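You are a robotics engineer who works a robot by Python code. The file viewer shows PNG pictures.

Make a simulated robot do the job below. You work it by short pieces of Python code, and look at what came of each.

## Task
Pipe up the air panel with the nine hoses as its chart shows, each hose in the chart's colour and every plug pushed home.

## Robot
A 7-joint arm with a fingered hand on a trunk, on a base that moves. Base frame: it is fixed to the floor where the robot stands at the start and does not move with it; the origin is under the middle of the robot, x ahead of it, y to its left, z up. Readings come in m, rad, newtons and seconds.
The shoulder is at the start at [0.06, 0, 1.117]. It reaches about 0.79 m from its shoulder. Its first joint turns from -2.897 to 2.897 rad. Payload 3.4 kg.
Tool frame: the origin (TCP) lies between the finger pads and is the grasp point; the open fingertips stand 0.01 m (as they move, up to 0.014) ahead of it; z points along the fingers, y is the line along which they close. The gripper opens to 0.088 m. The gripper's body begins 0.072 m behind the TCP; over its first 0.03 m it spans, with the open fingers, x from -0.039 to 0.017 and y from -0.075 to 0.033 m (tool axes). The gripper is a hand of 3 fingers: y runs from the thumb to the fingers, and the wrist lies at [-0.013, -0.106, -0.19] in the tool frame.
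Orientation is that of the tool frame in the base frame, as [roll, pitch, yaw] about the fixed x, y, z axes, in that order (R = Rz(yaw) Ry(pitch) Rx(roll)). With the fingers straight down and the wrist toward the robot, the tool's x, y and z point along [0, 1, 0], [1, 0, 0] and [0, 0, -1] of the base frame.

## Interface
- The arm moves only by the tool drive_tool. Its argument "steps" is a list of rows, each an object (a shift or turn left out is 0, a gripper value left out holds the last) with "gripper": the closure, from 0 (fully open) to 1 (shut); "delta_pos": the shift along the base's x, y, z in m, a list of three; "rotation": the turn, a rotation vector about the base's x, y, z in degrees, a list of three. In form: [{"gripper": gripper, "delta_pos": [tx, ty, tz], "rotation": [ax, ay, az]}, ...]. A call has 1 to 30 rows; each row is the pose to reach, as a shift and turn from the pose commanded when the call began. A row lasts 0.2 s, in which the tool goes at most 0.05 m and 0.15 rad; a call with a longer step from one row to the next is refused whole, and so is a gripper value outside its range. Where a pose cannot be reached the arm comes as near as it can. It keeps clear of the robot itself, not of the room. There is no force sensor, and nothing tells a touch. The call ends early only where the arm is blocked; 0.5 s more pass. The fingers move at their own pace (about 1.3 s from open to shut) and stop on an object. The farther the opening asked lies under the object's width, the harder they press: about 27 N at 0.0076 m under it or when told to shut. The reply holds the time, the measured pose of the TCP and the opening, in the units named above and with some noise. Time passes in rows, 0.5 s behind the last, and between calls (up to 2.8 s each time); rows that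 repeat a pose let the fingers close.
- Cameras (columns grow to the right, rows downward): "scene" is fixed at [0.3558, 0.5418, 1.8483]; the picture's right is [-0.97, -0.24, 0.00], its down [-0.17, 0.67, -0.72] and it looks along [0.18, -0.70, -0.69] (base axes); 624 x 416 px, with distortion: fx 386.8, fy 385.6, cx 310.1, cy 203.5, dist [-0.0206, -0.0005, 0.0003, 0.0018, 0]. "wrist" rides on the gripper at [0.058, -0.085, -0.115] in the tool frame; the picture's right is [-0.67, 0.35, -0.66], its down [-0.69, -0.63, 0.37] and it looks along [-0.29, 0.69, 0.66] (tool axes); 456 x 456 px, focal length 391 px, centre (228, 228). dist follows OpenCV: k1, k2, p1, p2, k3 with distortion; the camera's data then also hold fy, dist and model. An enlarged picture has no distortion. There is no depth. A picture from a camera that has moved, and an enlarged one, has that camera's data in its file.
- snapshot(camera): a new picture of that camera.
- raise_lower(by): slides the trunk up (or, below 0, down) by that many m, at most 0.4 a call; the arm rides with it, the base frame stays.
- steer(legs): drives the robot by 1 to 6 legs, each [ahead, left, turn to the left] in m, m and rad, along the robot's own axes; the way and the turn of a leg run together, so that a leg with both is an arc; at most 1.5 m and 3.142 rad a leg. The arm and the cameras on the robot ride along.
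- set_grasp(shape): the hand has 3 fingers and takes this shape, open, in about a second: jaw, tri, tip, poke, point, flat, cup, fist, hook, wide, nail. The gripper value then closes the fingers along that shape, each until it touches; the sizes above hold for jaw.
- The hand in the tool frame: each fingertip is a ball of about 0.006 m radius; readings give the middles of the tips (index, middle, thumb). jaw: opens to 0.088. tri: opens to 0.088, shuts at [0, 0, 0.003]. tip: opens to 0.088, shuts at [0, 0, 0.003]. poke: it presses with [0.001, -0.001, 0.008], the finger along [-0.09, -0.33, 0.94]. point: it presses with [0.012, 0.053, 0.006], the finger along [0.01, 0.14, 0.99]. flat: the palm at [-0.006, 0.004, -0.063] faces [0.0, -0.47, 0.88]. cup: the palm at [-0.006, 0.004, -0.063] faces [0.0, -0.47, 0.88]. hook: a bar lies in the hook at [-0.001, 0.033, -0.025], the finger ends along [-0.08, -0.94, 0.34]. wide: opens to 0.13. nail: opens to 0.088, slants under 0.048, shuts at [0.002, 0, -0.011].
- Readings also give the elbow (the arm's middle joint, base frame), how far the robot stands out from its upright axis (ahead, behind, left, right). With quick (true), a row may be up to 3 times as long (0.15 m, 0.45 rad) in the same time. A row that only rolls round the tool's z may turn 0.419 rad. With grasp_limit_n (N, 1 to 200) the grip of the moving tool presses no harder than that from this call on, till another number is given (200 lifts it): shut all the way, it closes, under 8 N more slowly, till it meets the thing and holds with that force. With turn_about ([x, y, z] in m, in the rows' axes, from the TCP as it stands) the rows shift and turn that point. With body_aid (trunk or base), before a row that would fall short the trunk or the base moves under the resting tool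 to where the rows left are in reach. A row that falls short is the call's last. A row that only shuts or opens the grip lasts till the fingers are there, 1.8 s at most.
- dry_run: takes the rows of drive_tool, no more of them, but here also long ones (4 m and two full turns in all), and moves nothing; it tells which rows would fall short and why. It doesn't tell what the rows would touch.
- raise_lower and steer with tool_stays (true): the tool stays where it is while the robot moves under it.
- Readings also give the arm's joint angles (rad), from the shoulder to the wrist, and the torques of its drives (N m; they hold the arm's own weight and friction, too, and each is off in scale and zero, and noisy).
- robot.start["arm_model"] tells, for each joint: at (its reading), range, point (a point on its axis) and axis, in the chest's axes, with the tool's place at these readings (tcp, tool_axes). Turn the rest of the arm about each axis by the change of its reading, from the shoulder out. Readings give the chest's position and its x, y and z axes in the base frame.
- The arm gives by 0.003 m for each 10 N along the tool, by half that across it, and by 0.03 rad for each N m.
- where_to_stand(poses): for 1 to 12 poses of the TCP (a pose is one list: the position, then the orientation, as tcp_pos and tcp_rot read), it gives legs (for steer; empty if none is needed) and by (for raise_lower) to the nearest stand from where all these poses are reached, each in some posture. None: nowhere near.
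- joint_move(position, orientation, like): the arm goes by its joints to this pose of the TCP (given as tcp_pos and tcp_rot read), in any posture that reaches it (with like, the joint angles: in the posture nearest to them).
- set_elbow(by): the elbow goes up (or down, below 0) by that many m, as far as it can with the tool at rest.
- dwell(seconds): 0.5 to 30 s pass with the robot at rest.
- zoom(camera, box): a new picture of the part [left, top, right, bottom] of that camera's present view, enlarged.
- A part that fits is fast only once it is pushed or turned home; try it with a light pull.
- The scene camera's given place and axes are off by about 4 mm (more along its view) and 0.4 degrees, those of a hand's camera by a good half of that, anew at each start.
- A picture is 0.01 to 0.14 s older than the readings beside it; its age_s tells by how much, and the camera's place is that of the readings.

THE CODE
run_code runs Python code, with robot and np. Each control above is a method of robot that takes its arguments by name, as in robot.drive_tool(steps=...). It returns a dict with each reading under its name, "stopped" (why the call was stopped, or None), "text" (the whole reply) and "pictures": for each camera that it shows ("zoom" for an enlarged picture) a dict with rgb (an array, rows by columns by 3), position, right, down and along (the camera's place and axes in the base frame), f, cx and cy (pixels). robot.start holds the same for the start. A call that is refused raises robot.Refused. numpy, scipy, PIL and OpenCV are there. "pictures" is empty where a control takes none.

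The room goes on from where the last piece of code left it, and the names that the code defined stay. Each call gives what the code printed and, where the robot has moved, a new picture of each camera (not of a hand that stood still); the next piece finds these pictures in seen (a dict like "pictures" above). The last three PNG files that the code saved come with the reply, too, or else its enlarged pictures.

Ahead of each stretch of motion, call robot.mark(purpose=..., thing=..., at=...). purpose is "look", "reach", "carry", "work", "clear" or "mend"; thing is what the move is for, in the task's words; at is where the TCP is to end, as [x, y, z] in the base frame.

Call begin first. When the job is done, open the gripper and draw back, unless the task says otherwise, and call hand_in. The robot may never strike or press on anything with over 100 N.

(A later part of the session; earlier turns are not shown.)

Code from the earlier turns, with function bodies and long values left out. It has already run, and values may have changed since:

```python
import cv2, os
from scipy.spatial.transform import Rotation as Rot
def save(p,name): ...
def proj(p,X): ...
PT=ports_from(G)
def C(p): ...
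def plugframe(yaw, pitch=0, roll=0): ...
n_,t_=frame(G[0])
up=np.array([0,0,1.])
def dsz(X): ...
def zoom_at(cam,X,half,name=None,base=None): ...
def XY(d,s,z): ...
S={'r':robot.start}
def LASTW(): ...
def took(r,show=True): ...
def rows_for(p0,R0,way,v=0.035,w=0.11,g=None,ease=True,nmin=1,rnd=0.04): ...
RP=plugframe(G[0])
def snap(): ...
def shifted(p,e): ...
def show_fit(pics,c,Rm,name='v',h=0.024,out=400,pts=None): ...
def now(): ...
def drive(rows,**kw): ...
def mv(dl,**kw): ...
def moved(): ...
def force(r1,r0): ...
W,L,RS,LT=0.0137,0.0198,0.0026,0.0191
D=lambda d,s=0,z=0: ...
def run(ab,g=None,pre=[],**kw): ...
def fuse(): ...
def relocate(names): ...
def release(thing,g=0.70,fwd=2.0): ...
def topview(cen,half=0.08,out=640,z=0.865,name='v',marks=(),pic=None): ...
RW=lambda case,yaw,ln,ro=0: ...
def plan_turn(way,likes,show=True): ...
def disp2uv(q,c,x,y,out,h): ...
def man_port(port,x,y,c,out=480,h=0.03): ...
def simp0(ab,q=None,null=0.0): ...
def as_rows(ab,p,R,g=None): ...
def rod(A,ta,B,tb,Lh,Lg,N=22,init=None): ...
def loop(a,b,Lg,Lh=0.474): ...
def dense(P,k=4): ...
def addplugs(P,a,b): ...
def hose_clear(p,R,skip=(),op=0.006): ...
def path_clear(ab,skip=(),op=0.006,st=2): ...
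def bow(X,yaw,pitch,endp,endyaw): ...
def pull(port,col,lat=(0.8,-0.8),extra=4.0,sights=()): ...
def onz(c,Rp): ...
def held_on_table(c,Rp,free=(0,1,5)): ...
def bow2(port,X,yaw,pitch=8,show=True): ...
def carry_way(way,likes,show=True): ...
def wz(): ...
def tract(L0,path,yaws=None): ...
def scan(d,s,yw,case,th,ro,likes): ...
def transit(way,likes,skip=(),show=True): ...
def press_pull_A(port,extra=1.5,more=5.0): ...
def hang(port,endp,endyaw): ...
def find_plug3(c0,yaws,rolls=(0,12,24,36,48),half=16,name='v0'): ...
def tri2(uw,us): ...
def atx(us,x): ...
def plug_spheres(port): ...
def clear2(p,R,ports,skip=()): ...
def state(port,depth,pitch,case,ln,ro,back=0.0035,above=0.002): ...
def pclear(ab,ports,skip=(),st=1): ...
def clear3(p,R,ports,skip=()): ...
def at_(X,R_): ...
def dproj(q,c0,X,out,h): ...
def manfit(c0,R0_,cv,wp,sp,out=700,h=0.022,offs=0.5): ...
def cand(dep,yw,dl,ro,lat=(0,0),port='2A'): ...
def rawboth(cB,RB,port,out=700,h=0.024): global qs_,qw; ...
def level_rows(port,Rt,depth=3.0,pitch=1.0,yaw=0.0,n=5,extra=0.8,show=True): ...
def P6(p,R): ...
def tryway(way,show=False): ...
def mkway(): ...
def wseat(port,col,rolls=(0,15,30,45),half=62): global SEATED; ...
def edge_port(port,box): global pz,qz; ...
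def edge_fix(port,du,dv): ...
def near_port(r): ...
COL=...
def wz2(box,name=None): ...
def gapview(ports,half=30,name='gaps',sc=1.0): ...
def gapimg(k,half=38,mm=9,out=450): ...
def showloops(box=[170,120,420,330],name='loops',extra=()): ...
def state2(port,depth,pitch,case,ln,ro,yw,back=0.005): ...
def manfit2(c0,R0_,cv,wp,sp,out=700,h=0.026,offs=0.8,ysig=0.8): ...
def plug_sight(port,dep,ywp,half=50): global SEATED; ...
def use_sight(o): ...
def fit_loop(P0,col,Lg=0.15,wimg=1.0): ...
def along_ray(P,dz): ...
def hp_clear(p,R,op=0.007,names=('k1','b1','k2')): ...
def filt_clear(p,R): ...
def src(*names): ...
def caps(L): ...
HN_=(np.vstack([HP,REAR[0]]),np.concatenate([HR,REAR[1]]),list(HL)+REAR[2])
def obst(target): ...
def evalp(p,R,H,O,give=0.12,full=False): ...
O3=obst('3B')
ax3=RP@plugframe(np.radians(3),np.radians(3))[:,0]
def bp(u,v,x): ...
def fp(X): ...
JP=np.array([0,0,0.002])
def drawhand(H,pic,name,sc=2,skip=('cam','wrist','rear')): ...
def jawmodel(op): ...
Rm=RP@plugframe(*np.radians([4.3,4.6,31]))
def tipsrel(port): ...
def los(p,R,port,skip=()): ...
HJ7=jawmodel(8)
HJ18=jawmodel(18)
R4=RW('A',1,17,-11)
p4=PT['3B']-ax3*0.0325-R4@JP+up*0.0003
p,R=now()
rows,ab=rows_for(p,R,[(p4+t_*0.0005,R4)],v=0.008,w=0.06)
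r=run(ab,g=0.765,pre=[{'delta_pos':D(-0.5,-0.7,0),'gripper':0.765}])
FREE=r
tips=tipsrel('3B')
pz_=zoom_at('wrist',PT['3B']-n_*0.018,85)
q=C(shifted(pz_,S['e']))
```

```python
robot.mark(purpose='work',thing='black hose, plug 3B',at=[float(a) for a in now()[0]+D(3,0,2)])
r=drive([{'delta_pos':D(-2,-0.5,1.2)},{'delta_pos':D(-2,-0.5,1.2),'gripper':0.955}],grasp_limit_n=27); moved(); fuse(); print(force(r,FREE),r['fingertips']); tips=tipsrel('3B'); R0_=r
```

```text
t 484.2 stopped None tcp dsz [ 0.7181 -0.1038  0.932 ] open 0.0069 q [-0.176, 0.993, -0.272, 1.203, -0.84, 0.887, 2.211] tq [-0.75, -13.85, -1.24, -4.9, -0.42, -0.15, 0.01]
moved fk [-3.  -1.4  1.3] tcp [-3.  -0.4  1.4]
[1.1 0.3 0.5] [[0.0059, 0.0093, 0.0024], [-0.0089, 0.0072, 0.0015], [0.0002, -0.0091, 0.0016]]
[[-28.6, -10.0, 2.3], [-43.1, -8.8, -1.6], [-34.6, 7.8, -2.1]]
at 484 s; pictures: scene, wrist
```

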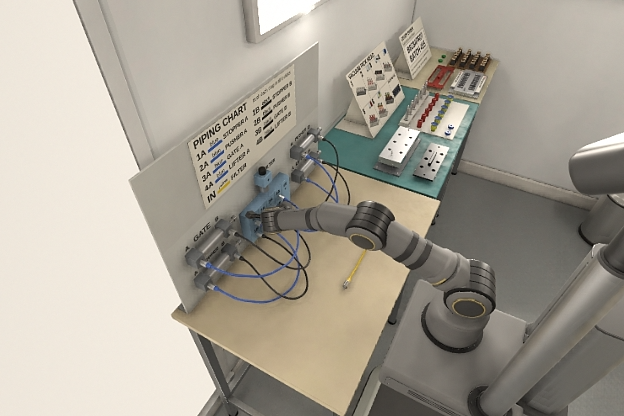

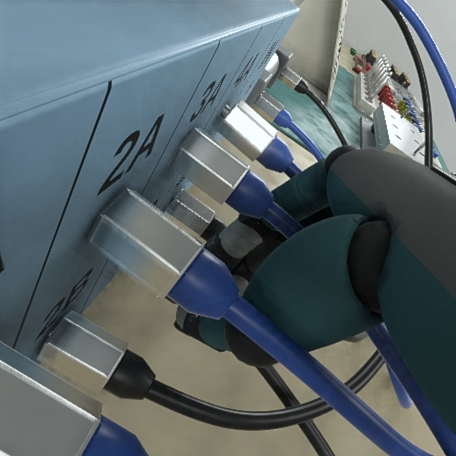

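```python
r=mv([(3,0.6,-0.3),(6.5,1.4,-0.6),(9.5,2.1,-0.9)]); moved(); fuse(); print(force(r,FREE),force(r,R0_),r['fingertips']); tips=tipsrel('3B')
pz_=zoom_at('wrist',PT['3B']-n_*0.018,85); q=C(shifted(pz_,S['e'])); Rs=RP@plugframe(0,0,np.radians(31)); show_fit([q],PT['3B']+Rs[:,0]*(0.0092-LT),Rs,h=0.034,out=700,pts=tips)
```

```text
t 485.4 stopped None tcp dsz [ 0.724  -0.1026  0.9321] open 0.0033 q [-0.166, 1.025, -0.264, 1.141, -0.826, 0.909, 2.187] tq [-2.26, -13.77, 0.13, -7.22, -0.54, -1.77, 0.13]
moved fk [7.8 1.  0.1] tcp [5.9 1.1 0.1]
[ 9.5  1.3 -1.7] [ 8.4  0.9 -2.3] [[0.0052, 0.01, 0.0037], [-0.0093, 0.0079, 0.0026], [-0.0043, -0.0101, 0.0017]]
[[-23.4, -9.9, 0.4], [-37.6, -8.7, -3.1], [-33.4, 9.5, -4.3]]
at 485 s; pictures: scene, wrist, v.png
```

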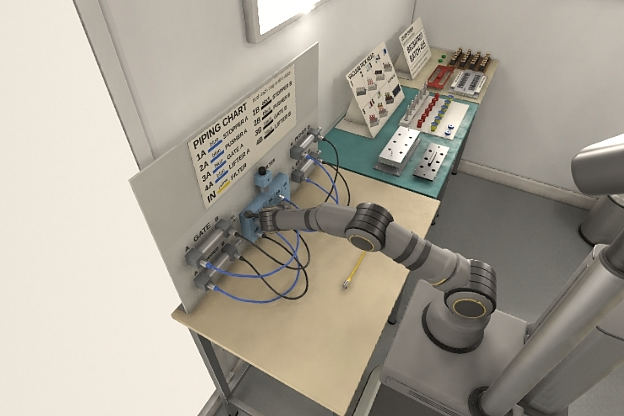

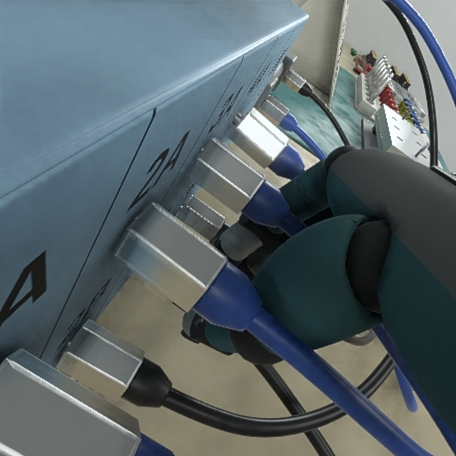

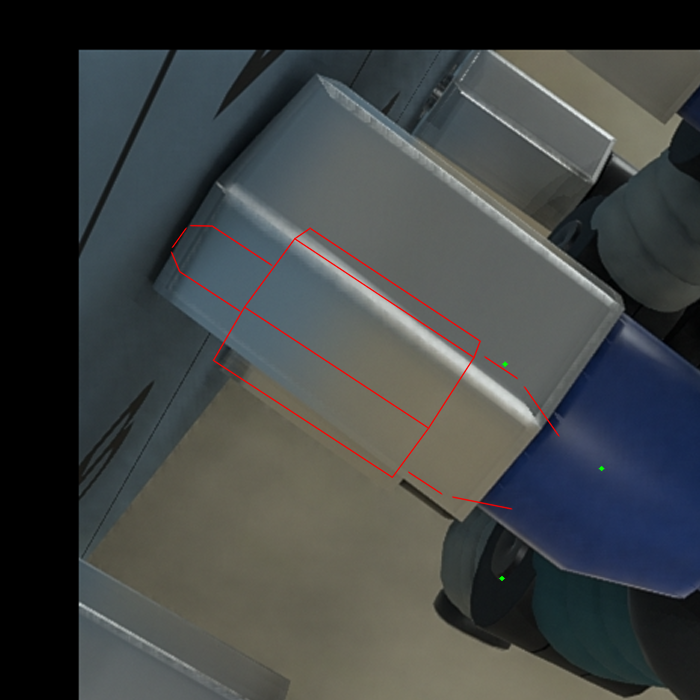

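```python
def look3():
    tips=tipsrel('3B'); pz_=zoom_at('wrist',PT['3B']-n_*0.016,75); q=C(shifted(pz_,S['e'])); show_fit([q],PT['3B']+Rs[:,0]*(0.0092-LT),Rs,h=0.026,out=800,pts=list(tips)+[PT[k]+0.0032*(np.cos(a)*t_+np.sin(a)*up) for a in np.arange(8)*np.pi/4 for k in ('4B',)])
r=mv([(2.5,0.3,0.6),(5,0.6,1.2)]); moved(); fuse(); print(force(r,FREE),force(r,R0_),r['fingertips']); look3()
```

```text
t 486.5 stopped None tcp dsz [ 0.7309 -0.1023  0.9323] open 0.0029 q [-0.155, 1.045, -0.257, 1.101, -0.817, 0.92, 2.169] tq [-2.37, -15.11, -0.36, -6.51, -0.58, -1.24, 0.11]
moved fk [ 5.1 -0.8 -0.2] tcp [6.9 0.4 0.2]
[5.9 2.  0.8] [4.8 1.6 0.2] [[0.0048, 0.0109, 0.0048], [-0.0093, 0.0079, 0.0026], [-0.0019, -0.0117, 0.0037]]
[[-16.7, -11.8, -0.4], [-30.9, -9.5, -2.9], [-23.9, 10.1, -5.6]]
at 486 s; pictures: scene, wrist, v.png
```

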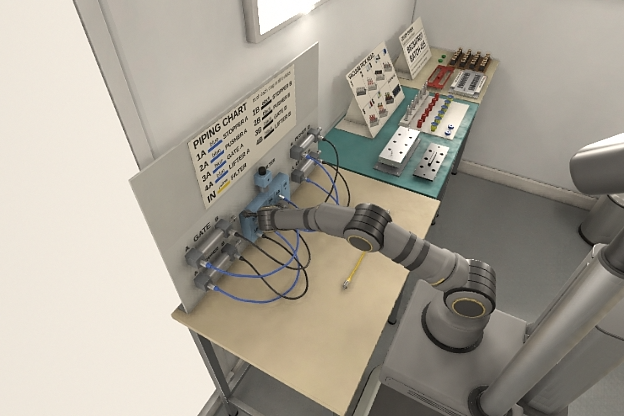

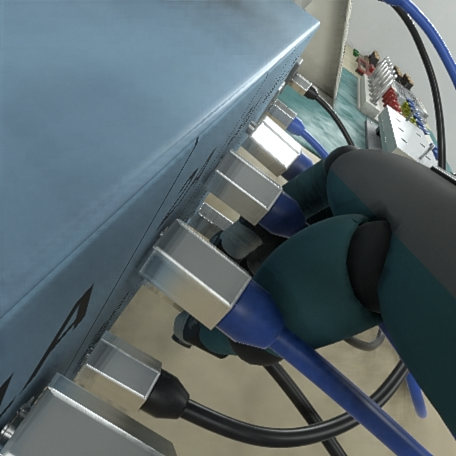

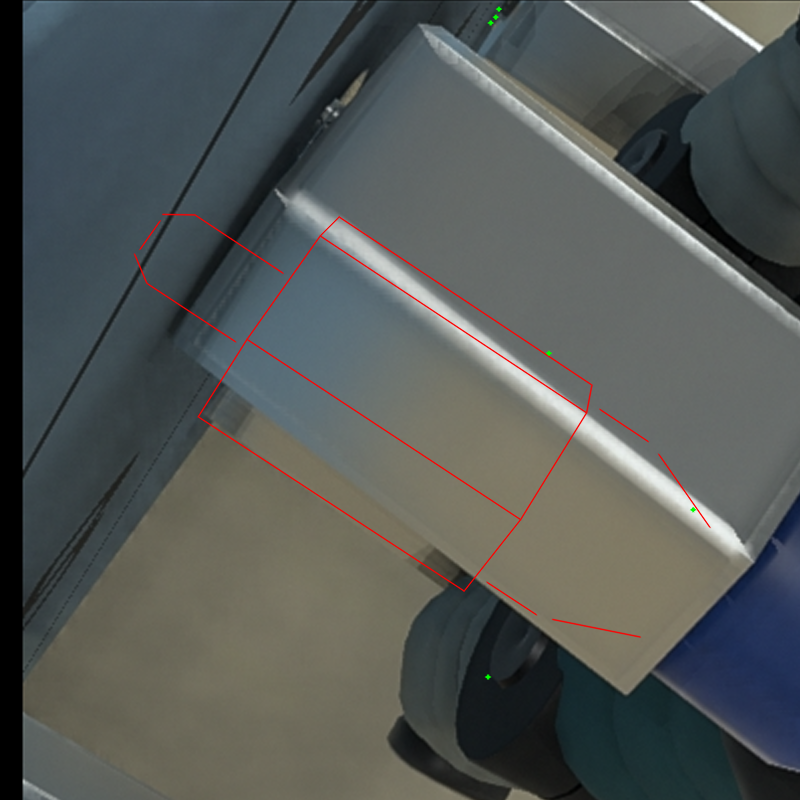

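```python
print(np.round(dsz(C(LASTW())['position']),4))
ims=[gapimg(k,half=h,mm=10,out=500) for k,h in (('3B',40),('4B',30),('2A',70),('2B',46),('3A',46),('4A',34))]
save(np.vstack([np.hstack(ims[:3]),np.hstack(ims[3:])]),'g')
```

```text
[0.7475 0.0043 1.0406]
at 486 s; pictures: g.png
```

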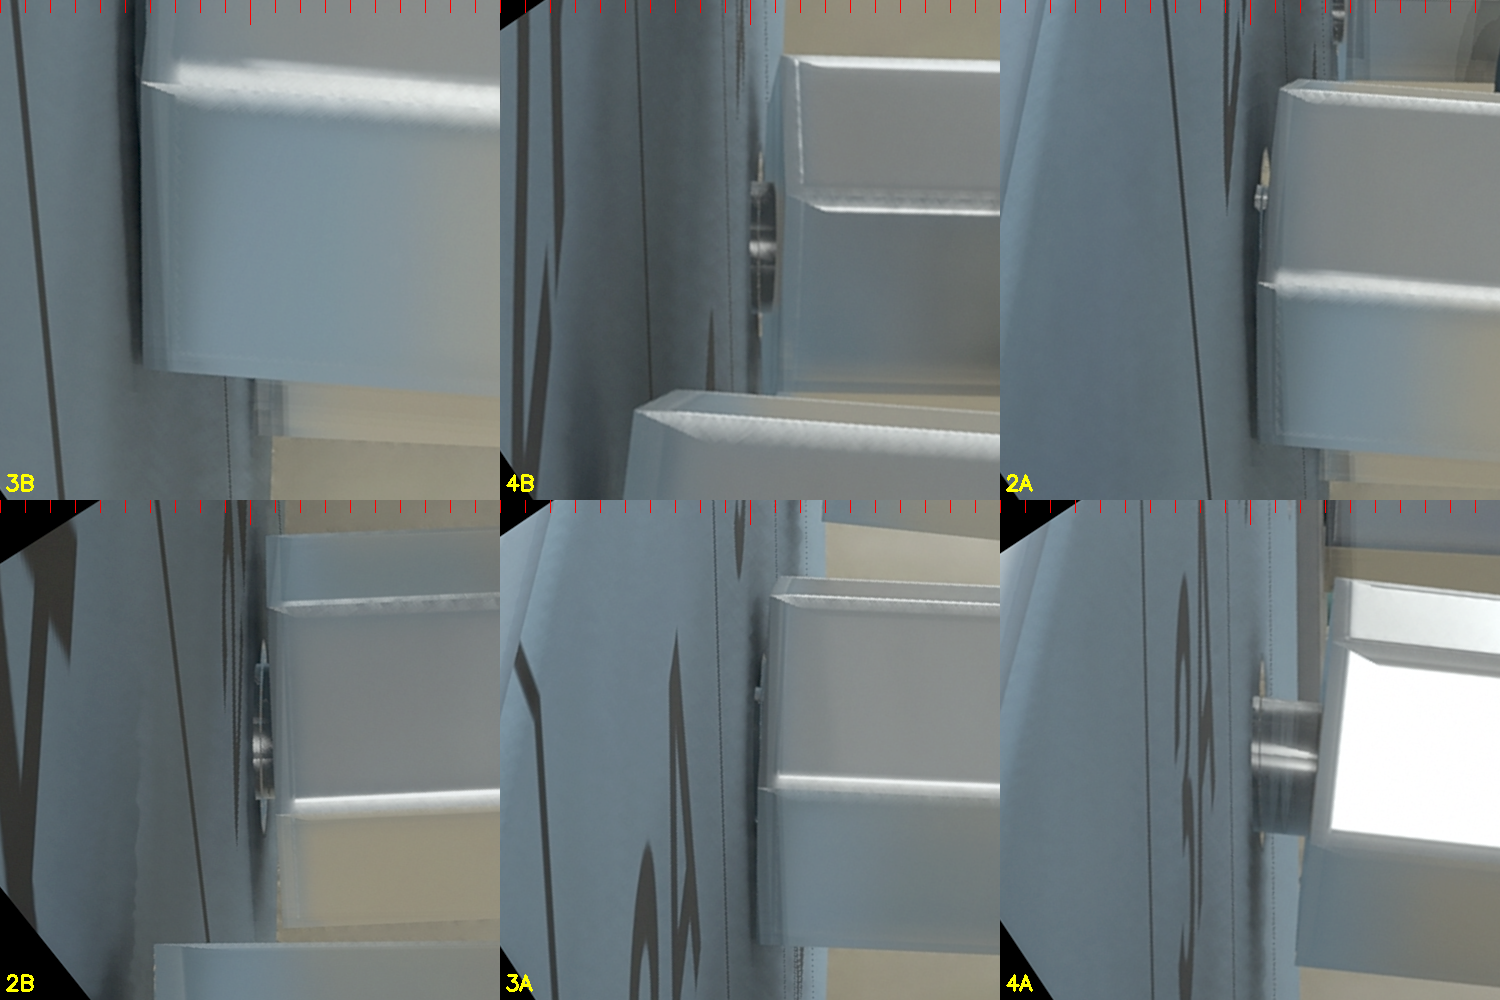

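```python
def inflate(H,mm,pref=('idx1','idx2','mid1','mid2','th1','th2')):
    return (H[0],H[1]+np.array([mm/1000 if l in pref else 0 for l in H[2]]),H[2])
HJ14=inflate(jawmodel(14),1.5)
for back in (0.036,0.042):
  print('back',back)
  for h in (0,0.012,0.024,0.036,0.048,0.06):
    best=max((evalp(XY(0.7538-back,-0.1024+x/1000,0.931+h),RW('A',0,ln,ro),HJ14,O3,give=0.08),x,ln,ro) for x in np.arange(-4,10) for ln in (17,) for ro in (-11,-8,-5,-2))
    print(h,best[1:],evalp(XY(0.7538-back,-0.1024+best[1]/1000,0.931+h),RW('A',0,best[2],best[3]),HJ14,O3,give=0.08,full=True))
```

```text
back 0.036
0 (np.int64(0), 17, -5) (np.float64(3.1), {'b2': (4.9, 'th2', 30.0), 'k2': (4.1, 'mid0', 11.0), 'k4': (11.6, 'th1', 9.0), 'b3': (0.9, 'mid2', 30.0), '4A': (6.8, 'idx2', 0.0), '4B': (11.6, 'idx1', 0.0), 'b4': (1.4, 'th2', 24.0), '2A': (10.9, 'th2', 0.0)})
0.012 (np.int64(-1), 17, -5) (np.float64(1.8), {'b2': (8.6, 'th2', 24.0), 'k2': (8.3, 'mid0', 11.0), 'b3': (-0.0, 'mid2', 27.0), '4A': (3.5, 'idx2', 0.0), 'b4': (0.7, 'th2', 18.0), '2A': (7.7, 'th2', 0.0)})
0.024 (np.int64(1), 17, -2) (np.float64(2.0), {'b3': (0.8, 'mid2', 21.0), '4A': (2.3, 'idx2', 0.0), 'b4': (1.6, 'th2', 15.0), '2A': (6.8, 'th2', 0.0)})
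0.036 (np.int64(-1), 17, -8) (np.float64(6.6), {'b2': (9.4, 'th1', 9.0), 'b3': (5.7, 'mid1', 18.0), '4A': (6.8, 'idx1', 0.0), 'b4': (5.7, 'th1', 12.0), '3A': (8.2, 'idx0', 0.0), '2A': (8.3, 'th1', 0.0)})
0.048 (np.int64(-1), 17, -2) (np.float64(2.8), {'b2': (3.0, 'th0', 3.0), 'b3': (8.5, 'mid1', 15.0), '4A': (8.3, 'idx1', 0.0), '3A': (2.8, 'idx0', 0.0)})
0.06 (np.int64(0), 17, -8) (np.float64(4.2), {'b2': (4.8, 'th0', 3.0), '3A': (4.2, 'th0', 0.0)})
back 0.042
0 (np.int64(2), 17, -2) (np.float64(2.7), {'b2': (3.2, 'th2', 33.0), 'k2': (1.8, 'mid0', 17.0), 'k4': (9.8, 'th1', 15.0), 'b3': (0.0, 'mid2', 36.0), '4A': (11.2, 'idx2', 0.0), 'b4': (0.6, 'th2', 27.0)})
0.012 (np.int64(-1), 17, -5) (np.float64(2.0), {'b2': (7.2, 'th2', 30.0), 'k2': (8.0, 'th0', 11.0), 'b3': (-0.4, 'mid2', 30.0), '4A': (7.4, 'idx2', 0.0), 'b4': (0.0, 'th2', 24.0)})
0.024 (np.int64(2), 17, -2) (np.float64(2.6), {'b3': (1.2, 'mid2', 27.0), '4A': (6.5, 'idx2', 0.0), 'b4': (1.0, 'th2', 21.0), '2A': (10.8, 'th2', 0.0)})
0.036 (np.int64(2), 17, -2) (np.float64(7.3), {'b2': (9.5, 'idx0', 3.0), 'b3': (5.5, 'mid1', 24.0), '4A': (9.0, 'idx1', 0.0), 'b4': (6.1, 'th1', 15.0), '3A': (9.2, 'idx0', 0.0), '2A': (11.6, 'th1', 0.0)})
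0.048 (np.int64(0), 17, -5) (np.float64(3.9), {'b2': (3.2, 'th0', 9.0), 'b3': (10.6, 'mid1', 21.0), 'b4': (11.5, 'th1', 12.0), '3A': (3.9, 'idx0', 0.0)})
0.06 (np.int64(0), 17, -2) (np.float64(5.9), {'b2': (5.5, 'th0', 9.0), '3A': (5.9, 'idx0', 0.0)})
at 486 s; pictures: none, as the robot has not moved
```

```python
R5=RW('A',0,17,-6); p,R=now(); rv=np.degrees(Rot.from_matrix(R5@R.T).as_rotvec()); print(np.round(dsz(rv),1))
robot.mark(purpose='clear',thing='black hose, plug 3B',at=[float(a) for a in XY(0.709,-0.1024,1.01)])
rows=[{'delta_pos':D(-2.5,-0.8,0),'gripper':0.79},{'delta_pos':D(-2.5,-0.8,0),'gripper':0.79}]
for f,g in ((0.3,0.79),(0.7,0.79),(1.0,0.82)): rows.append({'delta_pos':D(-2.5-21*f,-0.8,1.5*f),'rotation':(rv*f).tolist(),'gripper':g})
r=drive(rows); moved(); fuse(); print(r['fingertips']); tips=tipsrel('3B'); p,R=now(); print(np.round(dsz(p),4),evalp(p,R,HJ14,O3,full=True))
save(cv2.resize(np.asarray(LASTW()['rgb']).astype(np.uint8),None,fx=2,fy=2,interpolation=cv2.INTER_CUBIC),'w')
```

```text
[ 4.9  0.  -1.2]
t 488.1 stopped None tcp dsz [ 0.7093 -0.1007  0.9331] open 0.0171 q [-0.145, 0.934, -0.243, 1.258, -0.784, 0.86, 2.185] tq [0.15, -12.91, -1.29, -5.04, -0.32, 0.16, -0.05]
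moved fk [-21.6   3.4   2.1] tcp [-21.6   1.6   0.8]
[[0.005, 0.0124, 0.0034], [-0.0101, 0.0137, 0.0027], [-0.0002, -0.0121, 0.002]]
[[-38.6, -12.0, 1.6], [-53.3, -13.6, -2.0], [-43.9, 12.4, -1.3]]
[ 0.7094 -0.1019  0.9334] (np.float64(1.9), {'b2': (5.3, 'th2', 36.0), 'k2': (3.6, 'mid0', 20.0), 'k4': (10.7, 'th1', 24.0), 'b3': (1.8, 'mid2', 36.0), 'b4': (-1.7, 'th2', 30.0)})
at 488 s; pictures: scene, wrist, w.png
```

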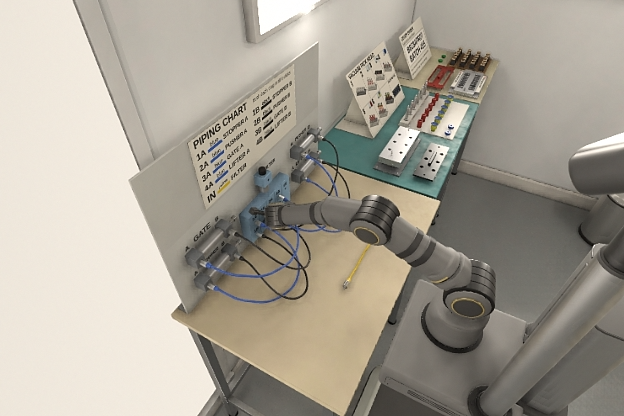

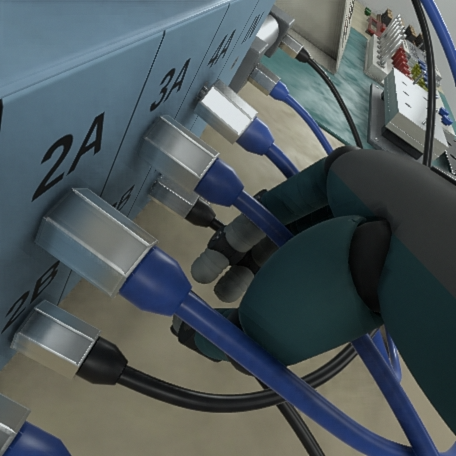

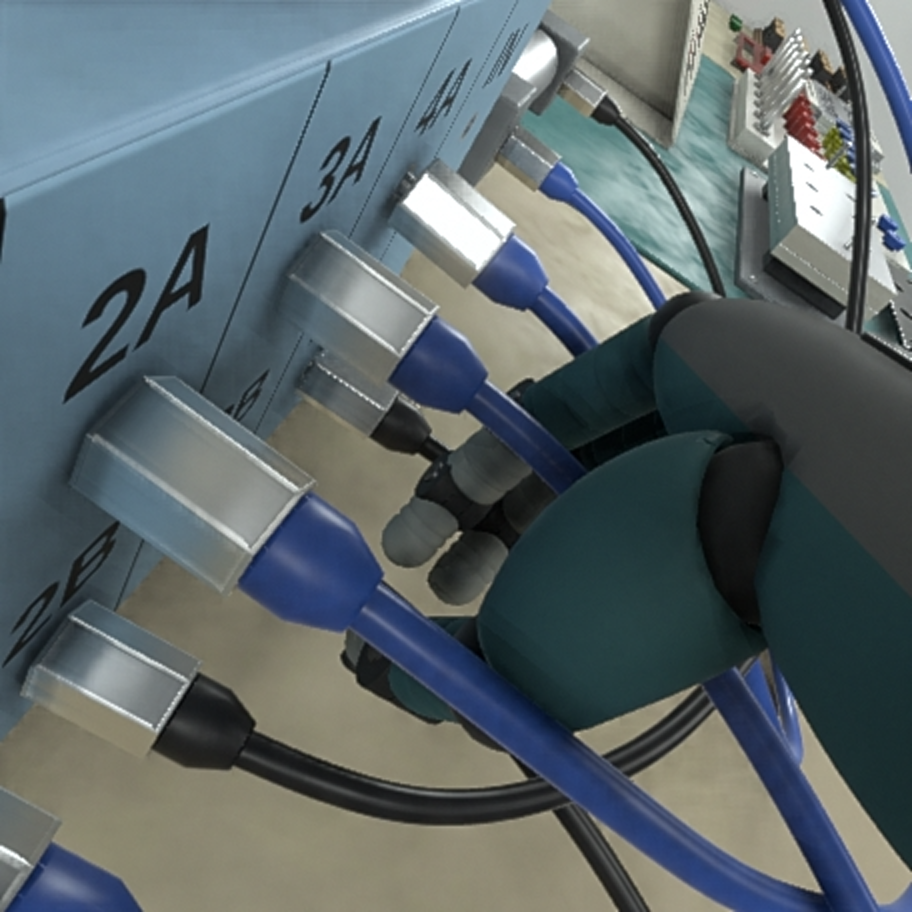

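```python
p,R=now(); R6=RW('A',0,26,34); p6=XY(0.714,-0.176,1.036)
ab=[(p+D(-0.3,-1.0,5),R),(p+D(-0.6,-1.6,15),R),(p+D(-1,-1.2,28),R),(p+D(-1,0,42),R),(p+D(-1,0.6,57),R)]
rows2,ab2=rows_for(ab[-1][0],R,[(XY(0.707,-0.104,1.018),RW('A',0,18,-2)),(XY(0.708,-0.135,1.036),RW('A',0,22,16)),(p6,R6)],v=0.03,w=0.14,ease=False)
ab+=ab2+[(p6,R6)][:0]
for a,B in ab: print(np.round(dsz(a),3),evalp(a,B,HJ14,O3,full=True))
print(evalp(p6,R6,jawmodel(88),O3,full=True)); simp0(ab)
```

```text
[ 0.709 -0.103  0.938] (np.float64(2.2), {'b2': (6.1, 'th2', 36.0), 'k2': (5.3, 'th0', 11.0), 'b3': (0.6, 'mid2', 36.0), '4A': (11.2, 'idx2', 0.0), 'b4': (-1.1, 'th2', 27.0)})
[ 0.709 -0.103  0.948] (np.float64(1.6), {'b2': (9.1, 'th2', 33.0), 'k2': (11.7, 'th0', 11.0), 'b3': (-0.2, 'mid2', 33.0), '4A': (8.4, 'idx2', 0.0), 'b4': (-1.3, 'th2', 27.0)})
[ 0.708 -0.103  0.961] (np.float64(6.4), {'b2': (9.1, 'th1', 24.0), 'b3': (3.1, 'mid1', 30.0), '4A': (9.5, 'idx1', 0.0), 'b4': (4.0, 'th2', 24.0)})
[ 0.708 -0.102  0.975] (np.float64(5.7), {'b2': (4.7, 'th0', 15.0), 'b3': (10.0, 'mid1', 24.0), 'b4': (9.1, 'th1', 18.0), '3A': (5.7, 'idx0', 0.0)})
[ 0.708 -0.101  0.99 ] (np.float64(6.5), {'b2': (5.3, 'th0', 12.0), '3A': (6.5, 'idx0', 0.0)})
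[ 0.707 -0.105  1.015] (np.float64(25.8), {})
[ 0.707 -0.116  1.025] (np.float64(34.4), {})
[ 0.708 -0.129  1.032] (np.float64(27.4), {})
[ 0.709 -0.143  1.036] (np.float64(34.0), {})
[ 0.712 -0.16   1.036] (np.float64(33.9), {})
[ 0.714 -0.176  1.036] (np.float64(31.1), {})
(np.float64(27.7), {})
sim end [ 0.5   0.81  0.16  1.01 -0.08  0.96  1.47] err 0.0001 elbow [ 0.33  -0.07   1.273] min|J6| 0.86 margin [2.37 1.14 2.32 0.98 2.08 1.05 0.82]
at 488 s; pictures: none, as the robot has not moved
```

```python
p,R=now(); rows=as_rows(ab,p,R)
for i,x in enumerate(rows): x['gripper']=0.82 if i<2 else 0.77
print(robot.dry_run(steps=rows)['text'][:200])
r=drive(rows)
robot.mark(purpose='mend',thing='blue hose, plug 4A',at=[float(a) for a in XY(0.744,-0.14,0.977)])
r=robot.set_grasp(shape='nail'); took(r); snap(); S['e']=np.zeros(6); print(r['fingertips'])
relocate(['IN']); wseat('4A',COL['4A'],rolls=(0,20,40))
```

```text
every row is in reach
fingertips at the last pose, as now bent (base frame): [[0.65, -0.363, 1.028], [0.637, -0.357, 1.022], [0.65, -0.341, 1.041]]
t 490.9 stopped None tcp dsz [ 0.7117 -0.1763  1.0372] open 0.0193 q [0.49, 0.805, 0.145, 1.016, -0.065, 0.956, 1.463] tq [0.2, -12.93, 0.75, -5.58, 0.06, -0.23, -0.06]
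t 491.8 stopped None tcp dsz [ 0.7116 -0.1767  1.037 ] open 0.0805 q [0.49, 0.803, 0.145, 1.016, -0.065, 0.955, 1.463] tq [-0.11, -13.36, 0.4, -5.21, -0.03, -0.27, -0.03]
[[0.001, 0.0469, 0.0034], [-0.0075, -0.0042, -0.0369], [-0.0004, -0.0494, 0.0022]]
IN 0.85 [-0.7  2. ] | 
stand shift [-0.6  0.5  0.4] [-0.7  0.6 -0.7  0.9  0.5  0.5 -0.4  0.1  2.1  0.8 -0.6]
4A depth 6.0 yaw,pitch,roll [ 1.8 -2.9  1.9] lat [-0.4  0.5] score 0.47
at 492 s; pictures: scene, wrist, w_4A.png
```

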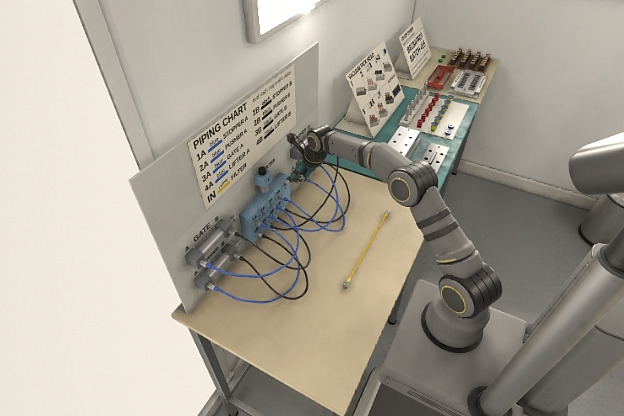

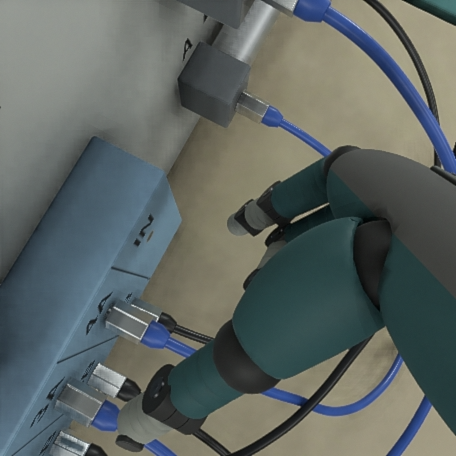

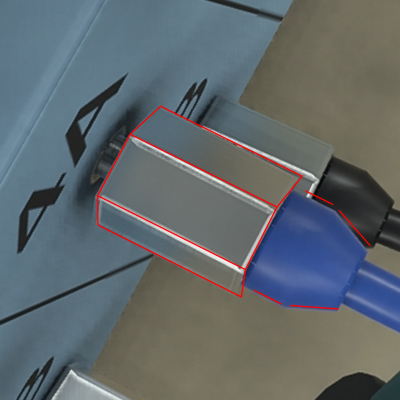

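```python
pg,Rg=state('4A',0.0063,5,'A',26,34,back=0.003,above=0.0003); print(np.round(dsz(pg),4))
p,R=now(); O4=obst('4A'); pa=pg-Rg[:,2]*0.034
ab=[(p+(pa-p)*f,Rg) for f in (0.1,0.3,0.52,0.76,1.0)]+[(pg-Rg[:,2]*b,Rg) for b in (0.024,0.015)]
for (a,B),op in zip(ab,(80,68,55,42,30,24,24)): print(np.round(dsz(a),3),evalp(a,B,jawmodel(op),O4,full=True))
print(evalp(pg,Rg,HN_,O4,full=True),clear3(pg,Rg,['3A','4B','3B'],skip=('b3',)))
r=run(ab,g=0.73); fuse(); print(r['fingertips']); FREE=r
edge_port('IN',[int(x) for x in (lambda u:(u[0]-30,u[1]-30,u[0]+30,u[1]+30))(proj(C(LASTW()),PT['IN']))])
tips=tipsrel('4A'); print(np.round(dsz(pg-now()[0])*1000,1))
```

```text
[ 0.7402 -0.1418  0.9713]
[ 0.714 -0.174  1.033] (np.float64(27.4), {})
[ 0.717 -0.171  1.025] (np.float64(25.0), {})
[ 0.719 -0.167  1.016] (np.float64(22.3), {})
[ 0.722 -0.163  1.006] (np.float64(19.4), {})
[ 0.725 -0.159  0.997] (np.float64(16.5), {})
[ 0.73  -0.154  0.989] (np.float64(12.1), {'block': (12.1, 'idx0')})
[ 0.734 -0.149  0.982] (np.float64(8.1), {'block': (8.1, 'idx0')})
(np.float64(6.5), {'block': (10.2, 'idx0'), 'filter': (6.5, 'cam0'), 'b3': (7.9, 'mid1', 12.0), '3A': (11.8, 'th0', 0.0)}) {'3A': (11.8, 'th0'), '4B': (30.0, 'idx0'), '3B': (53.8, 'th0'), 'hose': (22.8, 'th0:b2'), 'face': 10.2}
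t 493.9 stopped None tcp dsz [ 0.7356 -0.1504  0.9823] open 0.0229 q [0.414, 0.918, 0.119, 0.993, -0.082, 0.86, 1.527] tq [-0.1, -14.3, 0.54, -4.93, 0.0, -0.35, -0.02]
  err mm [ 2.1 -2.   0.2] [ 2.  -1.  -0.2] deg [ 0.2 -0.2  0. ]
[[0.0021, 0.0159, -0.0107], [-0.0083, -0.0032, -0.0397], [0.0005, -0.017, -0.0116]]
[[-20.9, -23.5, -1.1], [-43.0, -19.8, 27.3], [-22.8, 3.6, 17.5]]
[  4.5   9.1 -11.2]
at 494 s; pictures: scene, wrist, z.png
```

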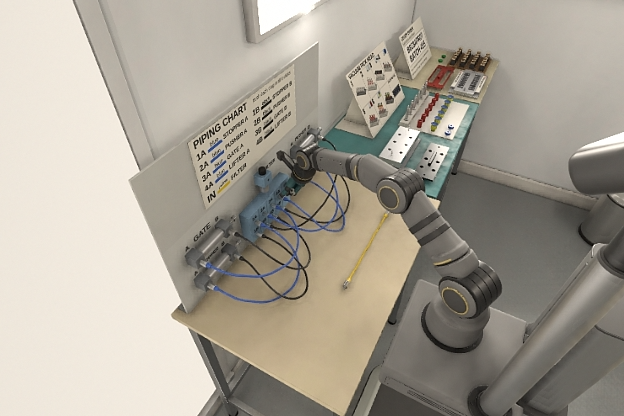

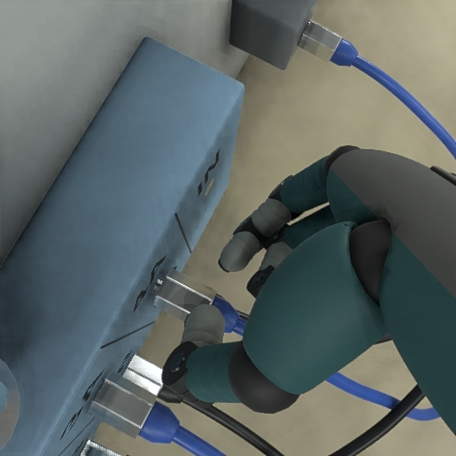

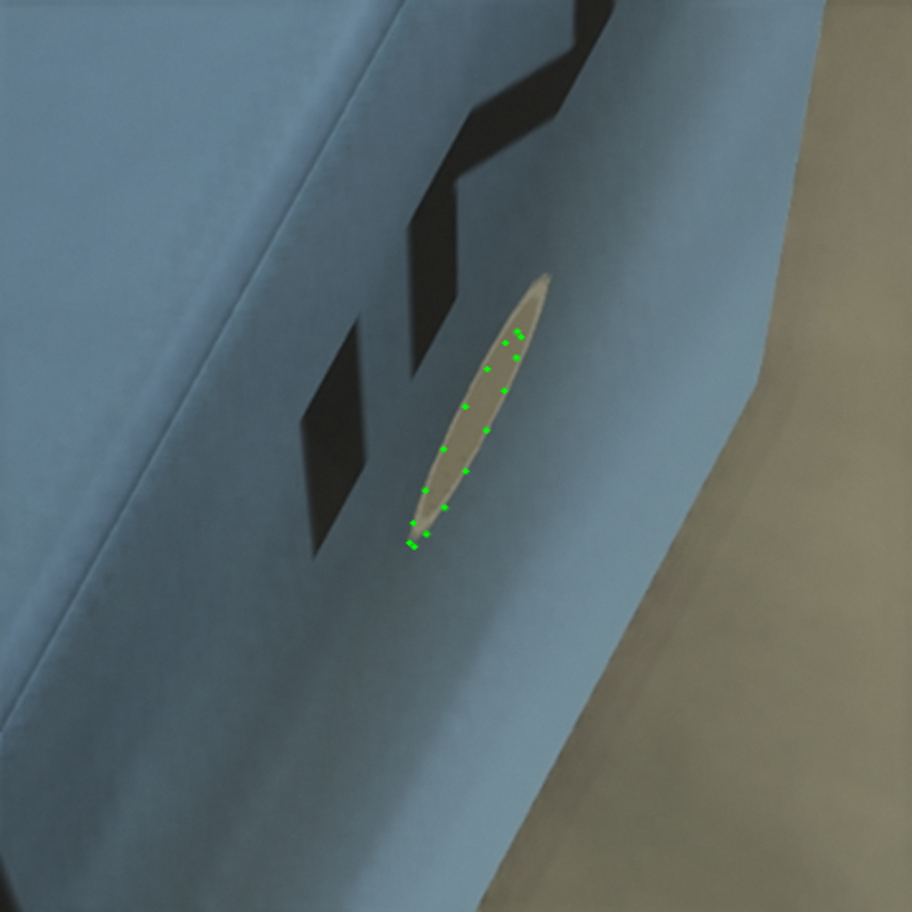

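```python
edge_fix('IN',15,-31); pg,Rg=state('4A',0.0063,4,'A',26.5,37,back=0.003,above=0.0003)
p,R=now(); ab=[(p+(pg-p)*f,Rot.from_rotvec(Rot.from_matrix(Rg@R.T).as_rotvec()*f).as_matrix()@R) for f in (0.45,0.85,1.0)]
r=run(ab,g=0.73); fuse(); FREE=r; tips=tipsrel('4A'); print(np.round(dsz(pg-now()[0])*1000,1))
pz_=zoom_at('wrist',PT['4A']-n_*0.014,62); q=C(shifted(pz_,S['e'])); Rm=RP@plugframe(*np.radians([1.8,3,2])); show_fit([q],PT['4A']+Rm[:,0]*(0.0063-LT),Rm,h=0.028,out=600,pts=tips)
```

```text
stand shift [-0.1  1.1 -0.3] [-0.3  0.6  0.3  1.6 -0.5  0.4 -0.1  0.   0.1  0.2  0. ]
t 494.8 stopped None tcp dsz [ 0.7396 -0.142   0.9695] open 0.024 q [0.417, 0.949, 0.136, 0.977, -0.056, 0.859, 1.531] tq [-0.2, -13.37, 0.98, -5.26, 0.12, -0.23, -0.06]
  err mm [-1.3 -0.3  0.1] [-0.6 -0.7 -2.5] deg [-0.3  0.1 -0.1]
[[-17.8, -16.7, -15.2], [-39.6, -11.8, 14.9], [-18.7, 12.6, 6.7]]
[1.  0.5 1.2]
at 495 s; pictures: scene, wrist, v.png
```

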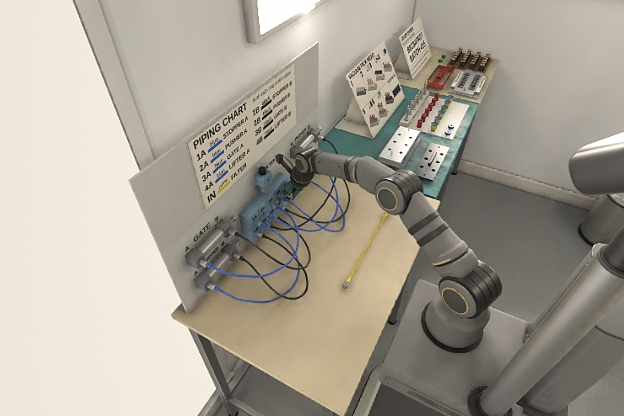

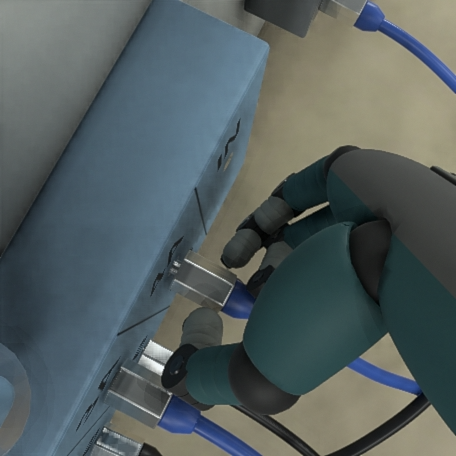

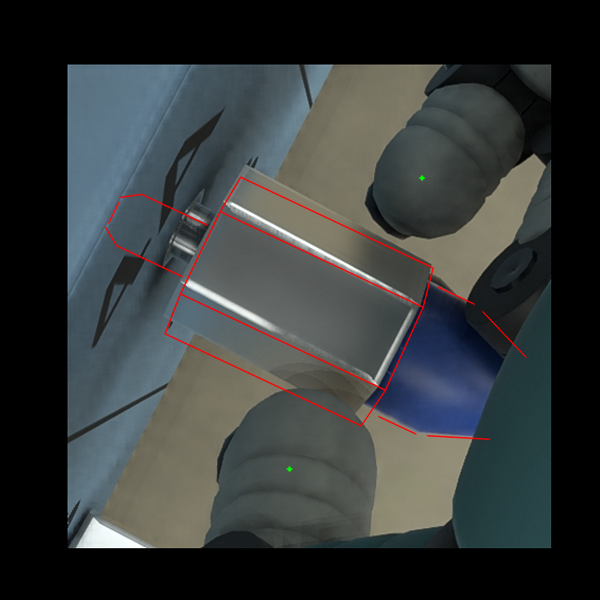

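```python
robot.mark(purpose='work',thing='blue hose, plug 4A',at=[float(a) for a in now()[0]+D(6,0,2)])
r=drive([{'delta_pos':D(1.0,-0.6,1.3)},{'delta_pos':D(1.0,-0.6,1.3),'gripper':1.0}],grasp_limit_n=27); moved(); fuse(); print(force(r,FREE),r['fingertips']); tips=tipsrel('4A'); R0_=r
save(gapimg('4A',half=45,mm=14,out=560),'g')
```

```text
t 496.5 stopped None tcp dsz [ 0.7405 -0.1412  0.9725] open 0.0087 q [0.417, 0.955, 0.138, 0.965, -0.054, 0.866, 1.531] tq [-0.14, -15.5, 0.63, -5.85, 0.04, -0.67, 0.0]
moved fk [1.6 1.8 0.6] tcp [0.8 0.7 3. ]
[ 0.8 -0.7  1.7] [[0.004, 0.0097, -0.0099], [-0.008, -0.0035, -0.046], [0.0016, -0.0107, -0.0126]]
[[-14.3, -8.8, -8.9], [-41.1, -14.4, 20.6], [-17.6, 6.7, 4.4]]
at 497 s; pictures: scene, wrist, g.png
```

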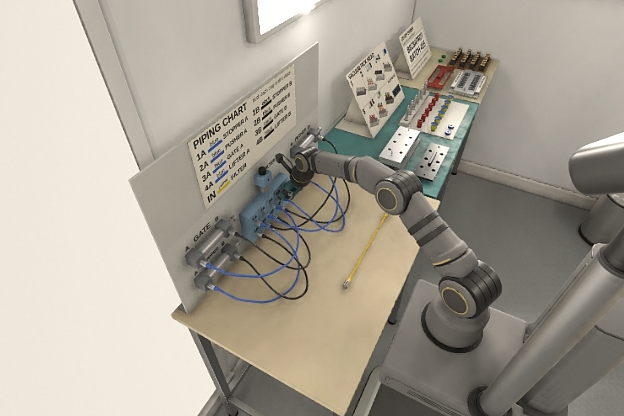

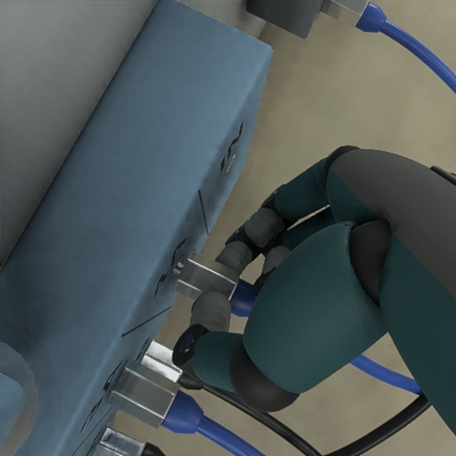

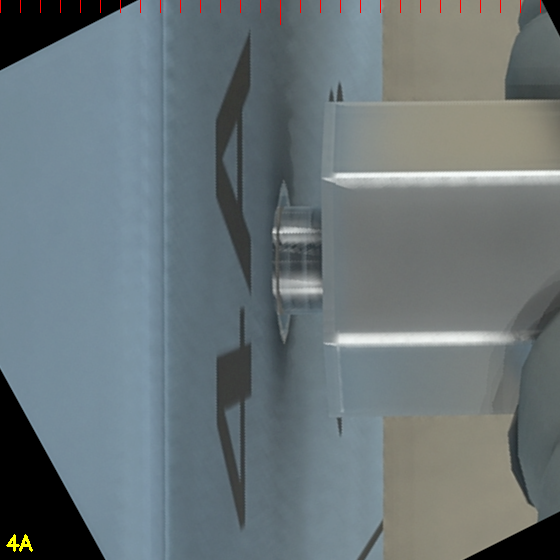

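```python
r=mv([(3,0.1,0.2),(6.5,0.3,0.5),(10,0.5,0.8),(12,0.6,1.0)]); moved(); fuse(); print(force(r,FREE),r['fingertips']); tips=tipsrel('4A')
print(np.round(dsz(C(LASTW())['position']),4))
save(np.hstack([gapimg('4A',half=45,mm=10,out=500),gapimg('3B',half=30,mm=10,out=500),gapimg('3A',half=40,mm=10,out=500)]),'g')
```

```text
t 497.7 stopped None tcp dsz [ 0.7463 -0.1422  0.9718] open 0.0079 q [0.401, 1.009, 0.131, 0.871, -0.056, 0.911, 1.539] tq [-2.79, -17.92, 2.42, -10.45, 0.79, -3.71, 0.31]
moved fk [ 8.  -1.2 -1.4] tcp [ 5.8 -1.  -0.7]
[16.7 -1.3  2.9] [[0.004, 0.0097, -0.0099], [-0.0078, -0.0016, -0.0485], [-0.0015, -0.0106, -0.0141]]
[[-8.6, -8.9, -7.9], [-36.2, -17.3, 22.4], [-15.2, 6.6, 5.3]]
[ 0.7444 -0.1491  1.1276]
at 498 s; pictures: scene, wrist, g.png
```

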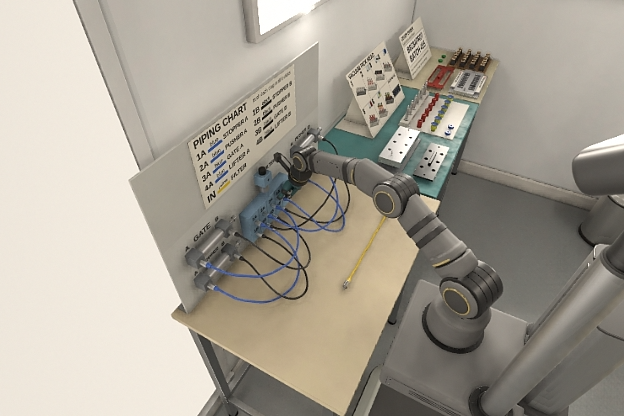

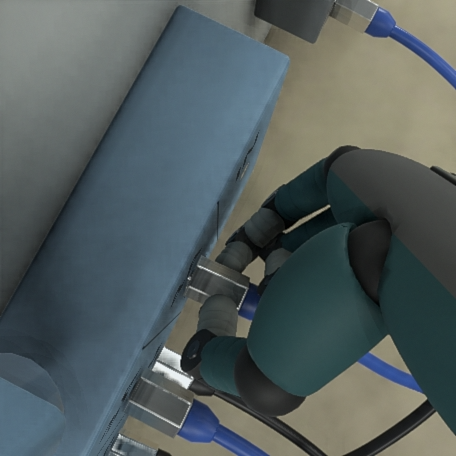

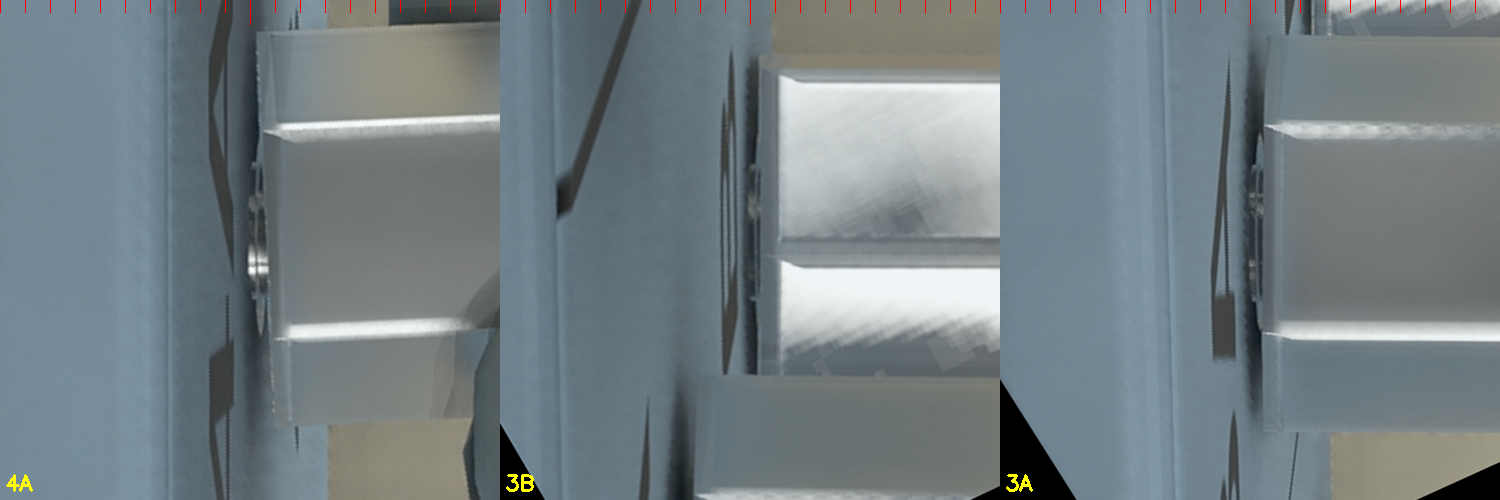

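```python
r=mv([(0,1.2,1.2),(0,1.8,2.0)]); moved(); fuse(); print(force(r,FREE),r['fingertips']); tips=tipsrel('4A')
save(gapimg('4A',half=45,mm=10,out=500),'g')
```

```text
t 498.4 stopped None tcp dsz [ 0.7461 -0.1433  0.973 ] open 0.0079 q [0.4, 1.009, 0.131, 0.867, -0.056, 0.916, 1.541] tq [-2.21, -21.04, 3.18, -11.19, 1.07, -3.68, 0.23]
moved fk [0.3 0.4 1.1] tcp [-0.2 -1.1  1.2]
[14.1 -0.6  7.8] [[0.004, 0.0097, -0.0099], [-0.0078, -0.0016, -0.0485], [-0.0015, -0.0106, -0.0141]]
[[-7.7, -10.4, -7.8], [-35.3, -18.8, 22.6], [-14.3, 5.1, 5.5]]
at 498 s; pictures: scene, wrist, g.png
```

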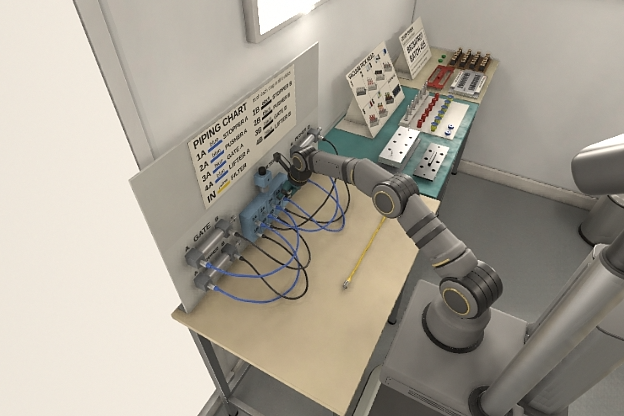

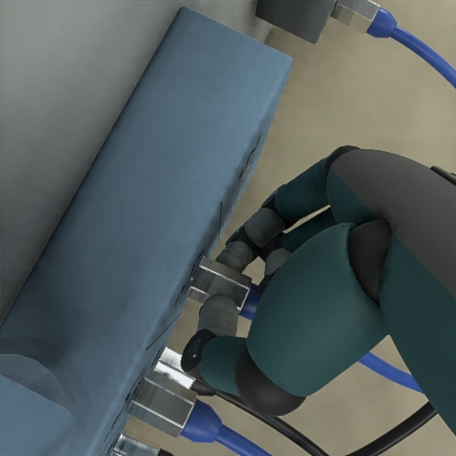

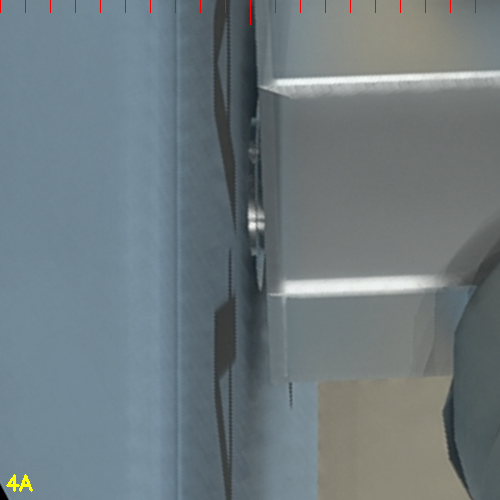

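```python
r=mv([(0,1.0,-0.3),(-4,0.3,-1.2),(-8.5,-0.6,-2.0)]); moved(); fuse(); print(force(r,FREE),r['fingertips']); tips=tipsrel('4A')
save(gapimg('4A',half=45,mm=10,out=500),'g')
```

```text
t 499.4 stopped None tcp dsz [ 0.7445 -0.1398  0.9713] open 0.0077 q [0.408, 0.974, 0.133, 0.929, -0.052, 0.881, 1.534] tq [-1.03, -15.3, 1.43, -6.1, 0.2, -0.18, -0.1]
moved fk [-3.7  1.6  0.9] tcp [-1.6  3.5 -1.7]
[-1.4  1.3  3.3] [[0.0033, 0.0086, -0.0111], [-0.0078, -0.0016, -0.0485], [0.0022, -0.0113, -0.0132]]
[[-10.8, -6.9, -7.5], [-37.4, -15.7, 21.4], [-12.6, 8.2, 5.6]]
at 499 s; pictures: scene, wrist, g.png
```

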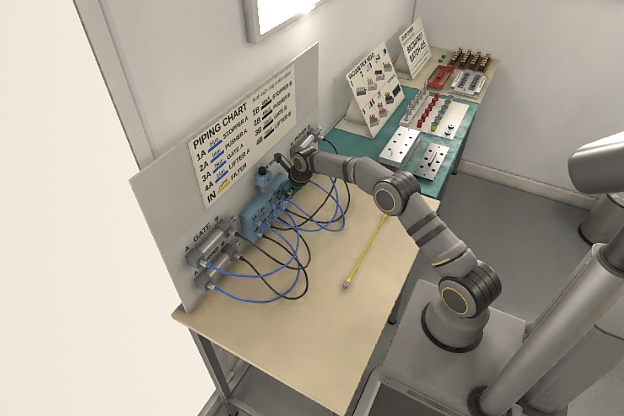

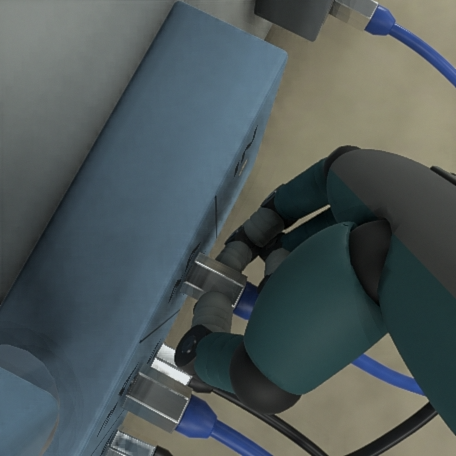

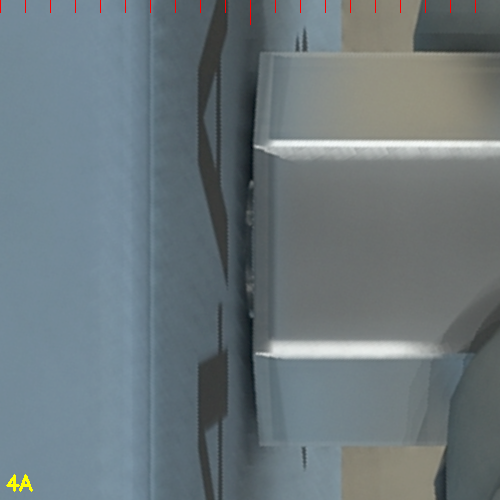

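```python
r=release('blue hose, plug 4A',g=0.73,fwd=0.5); fuse(); print(r['fingertips'])
save(gapimg('4A',half=45,mm=10,out=400),'g')
topview(XY(0.46,-0.18,0.865),half=0.22,out=800,name='tv')
```

```text
t 501.1 stopped None tcp dsz [ 0.744  -0.1401  0.9741] open 0.0242 q [0.407, 0.976, 0.133, 0.922, -0.052, 0.888, 1.534] tq [-0.69, -13.58, 0.86, -4.53, 0.1, -0.21, -0.06]
[[0.0025, 0.0173, -0.0109], [-0.0079, -0.0029, -0.0399], [0.0012, -0.0181, -0.0127]]
at 501 s; pictures: scene, wrist, g.png, tv.png
```

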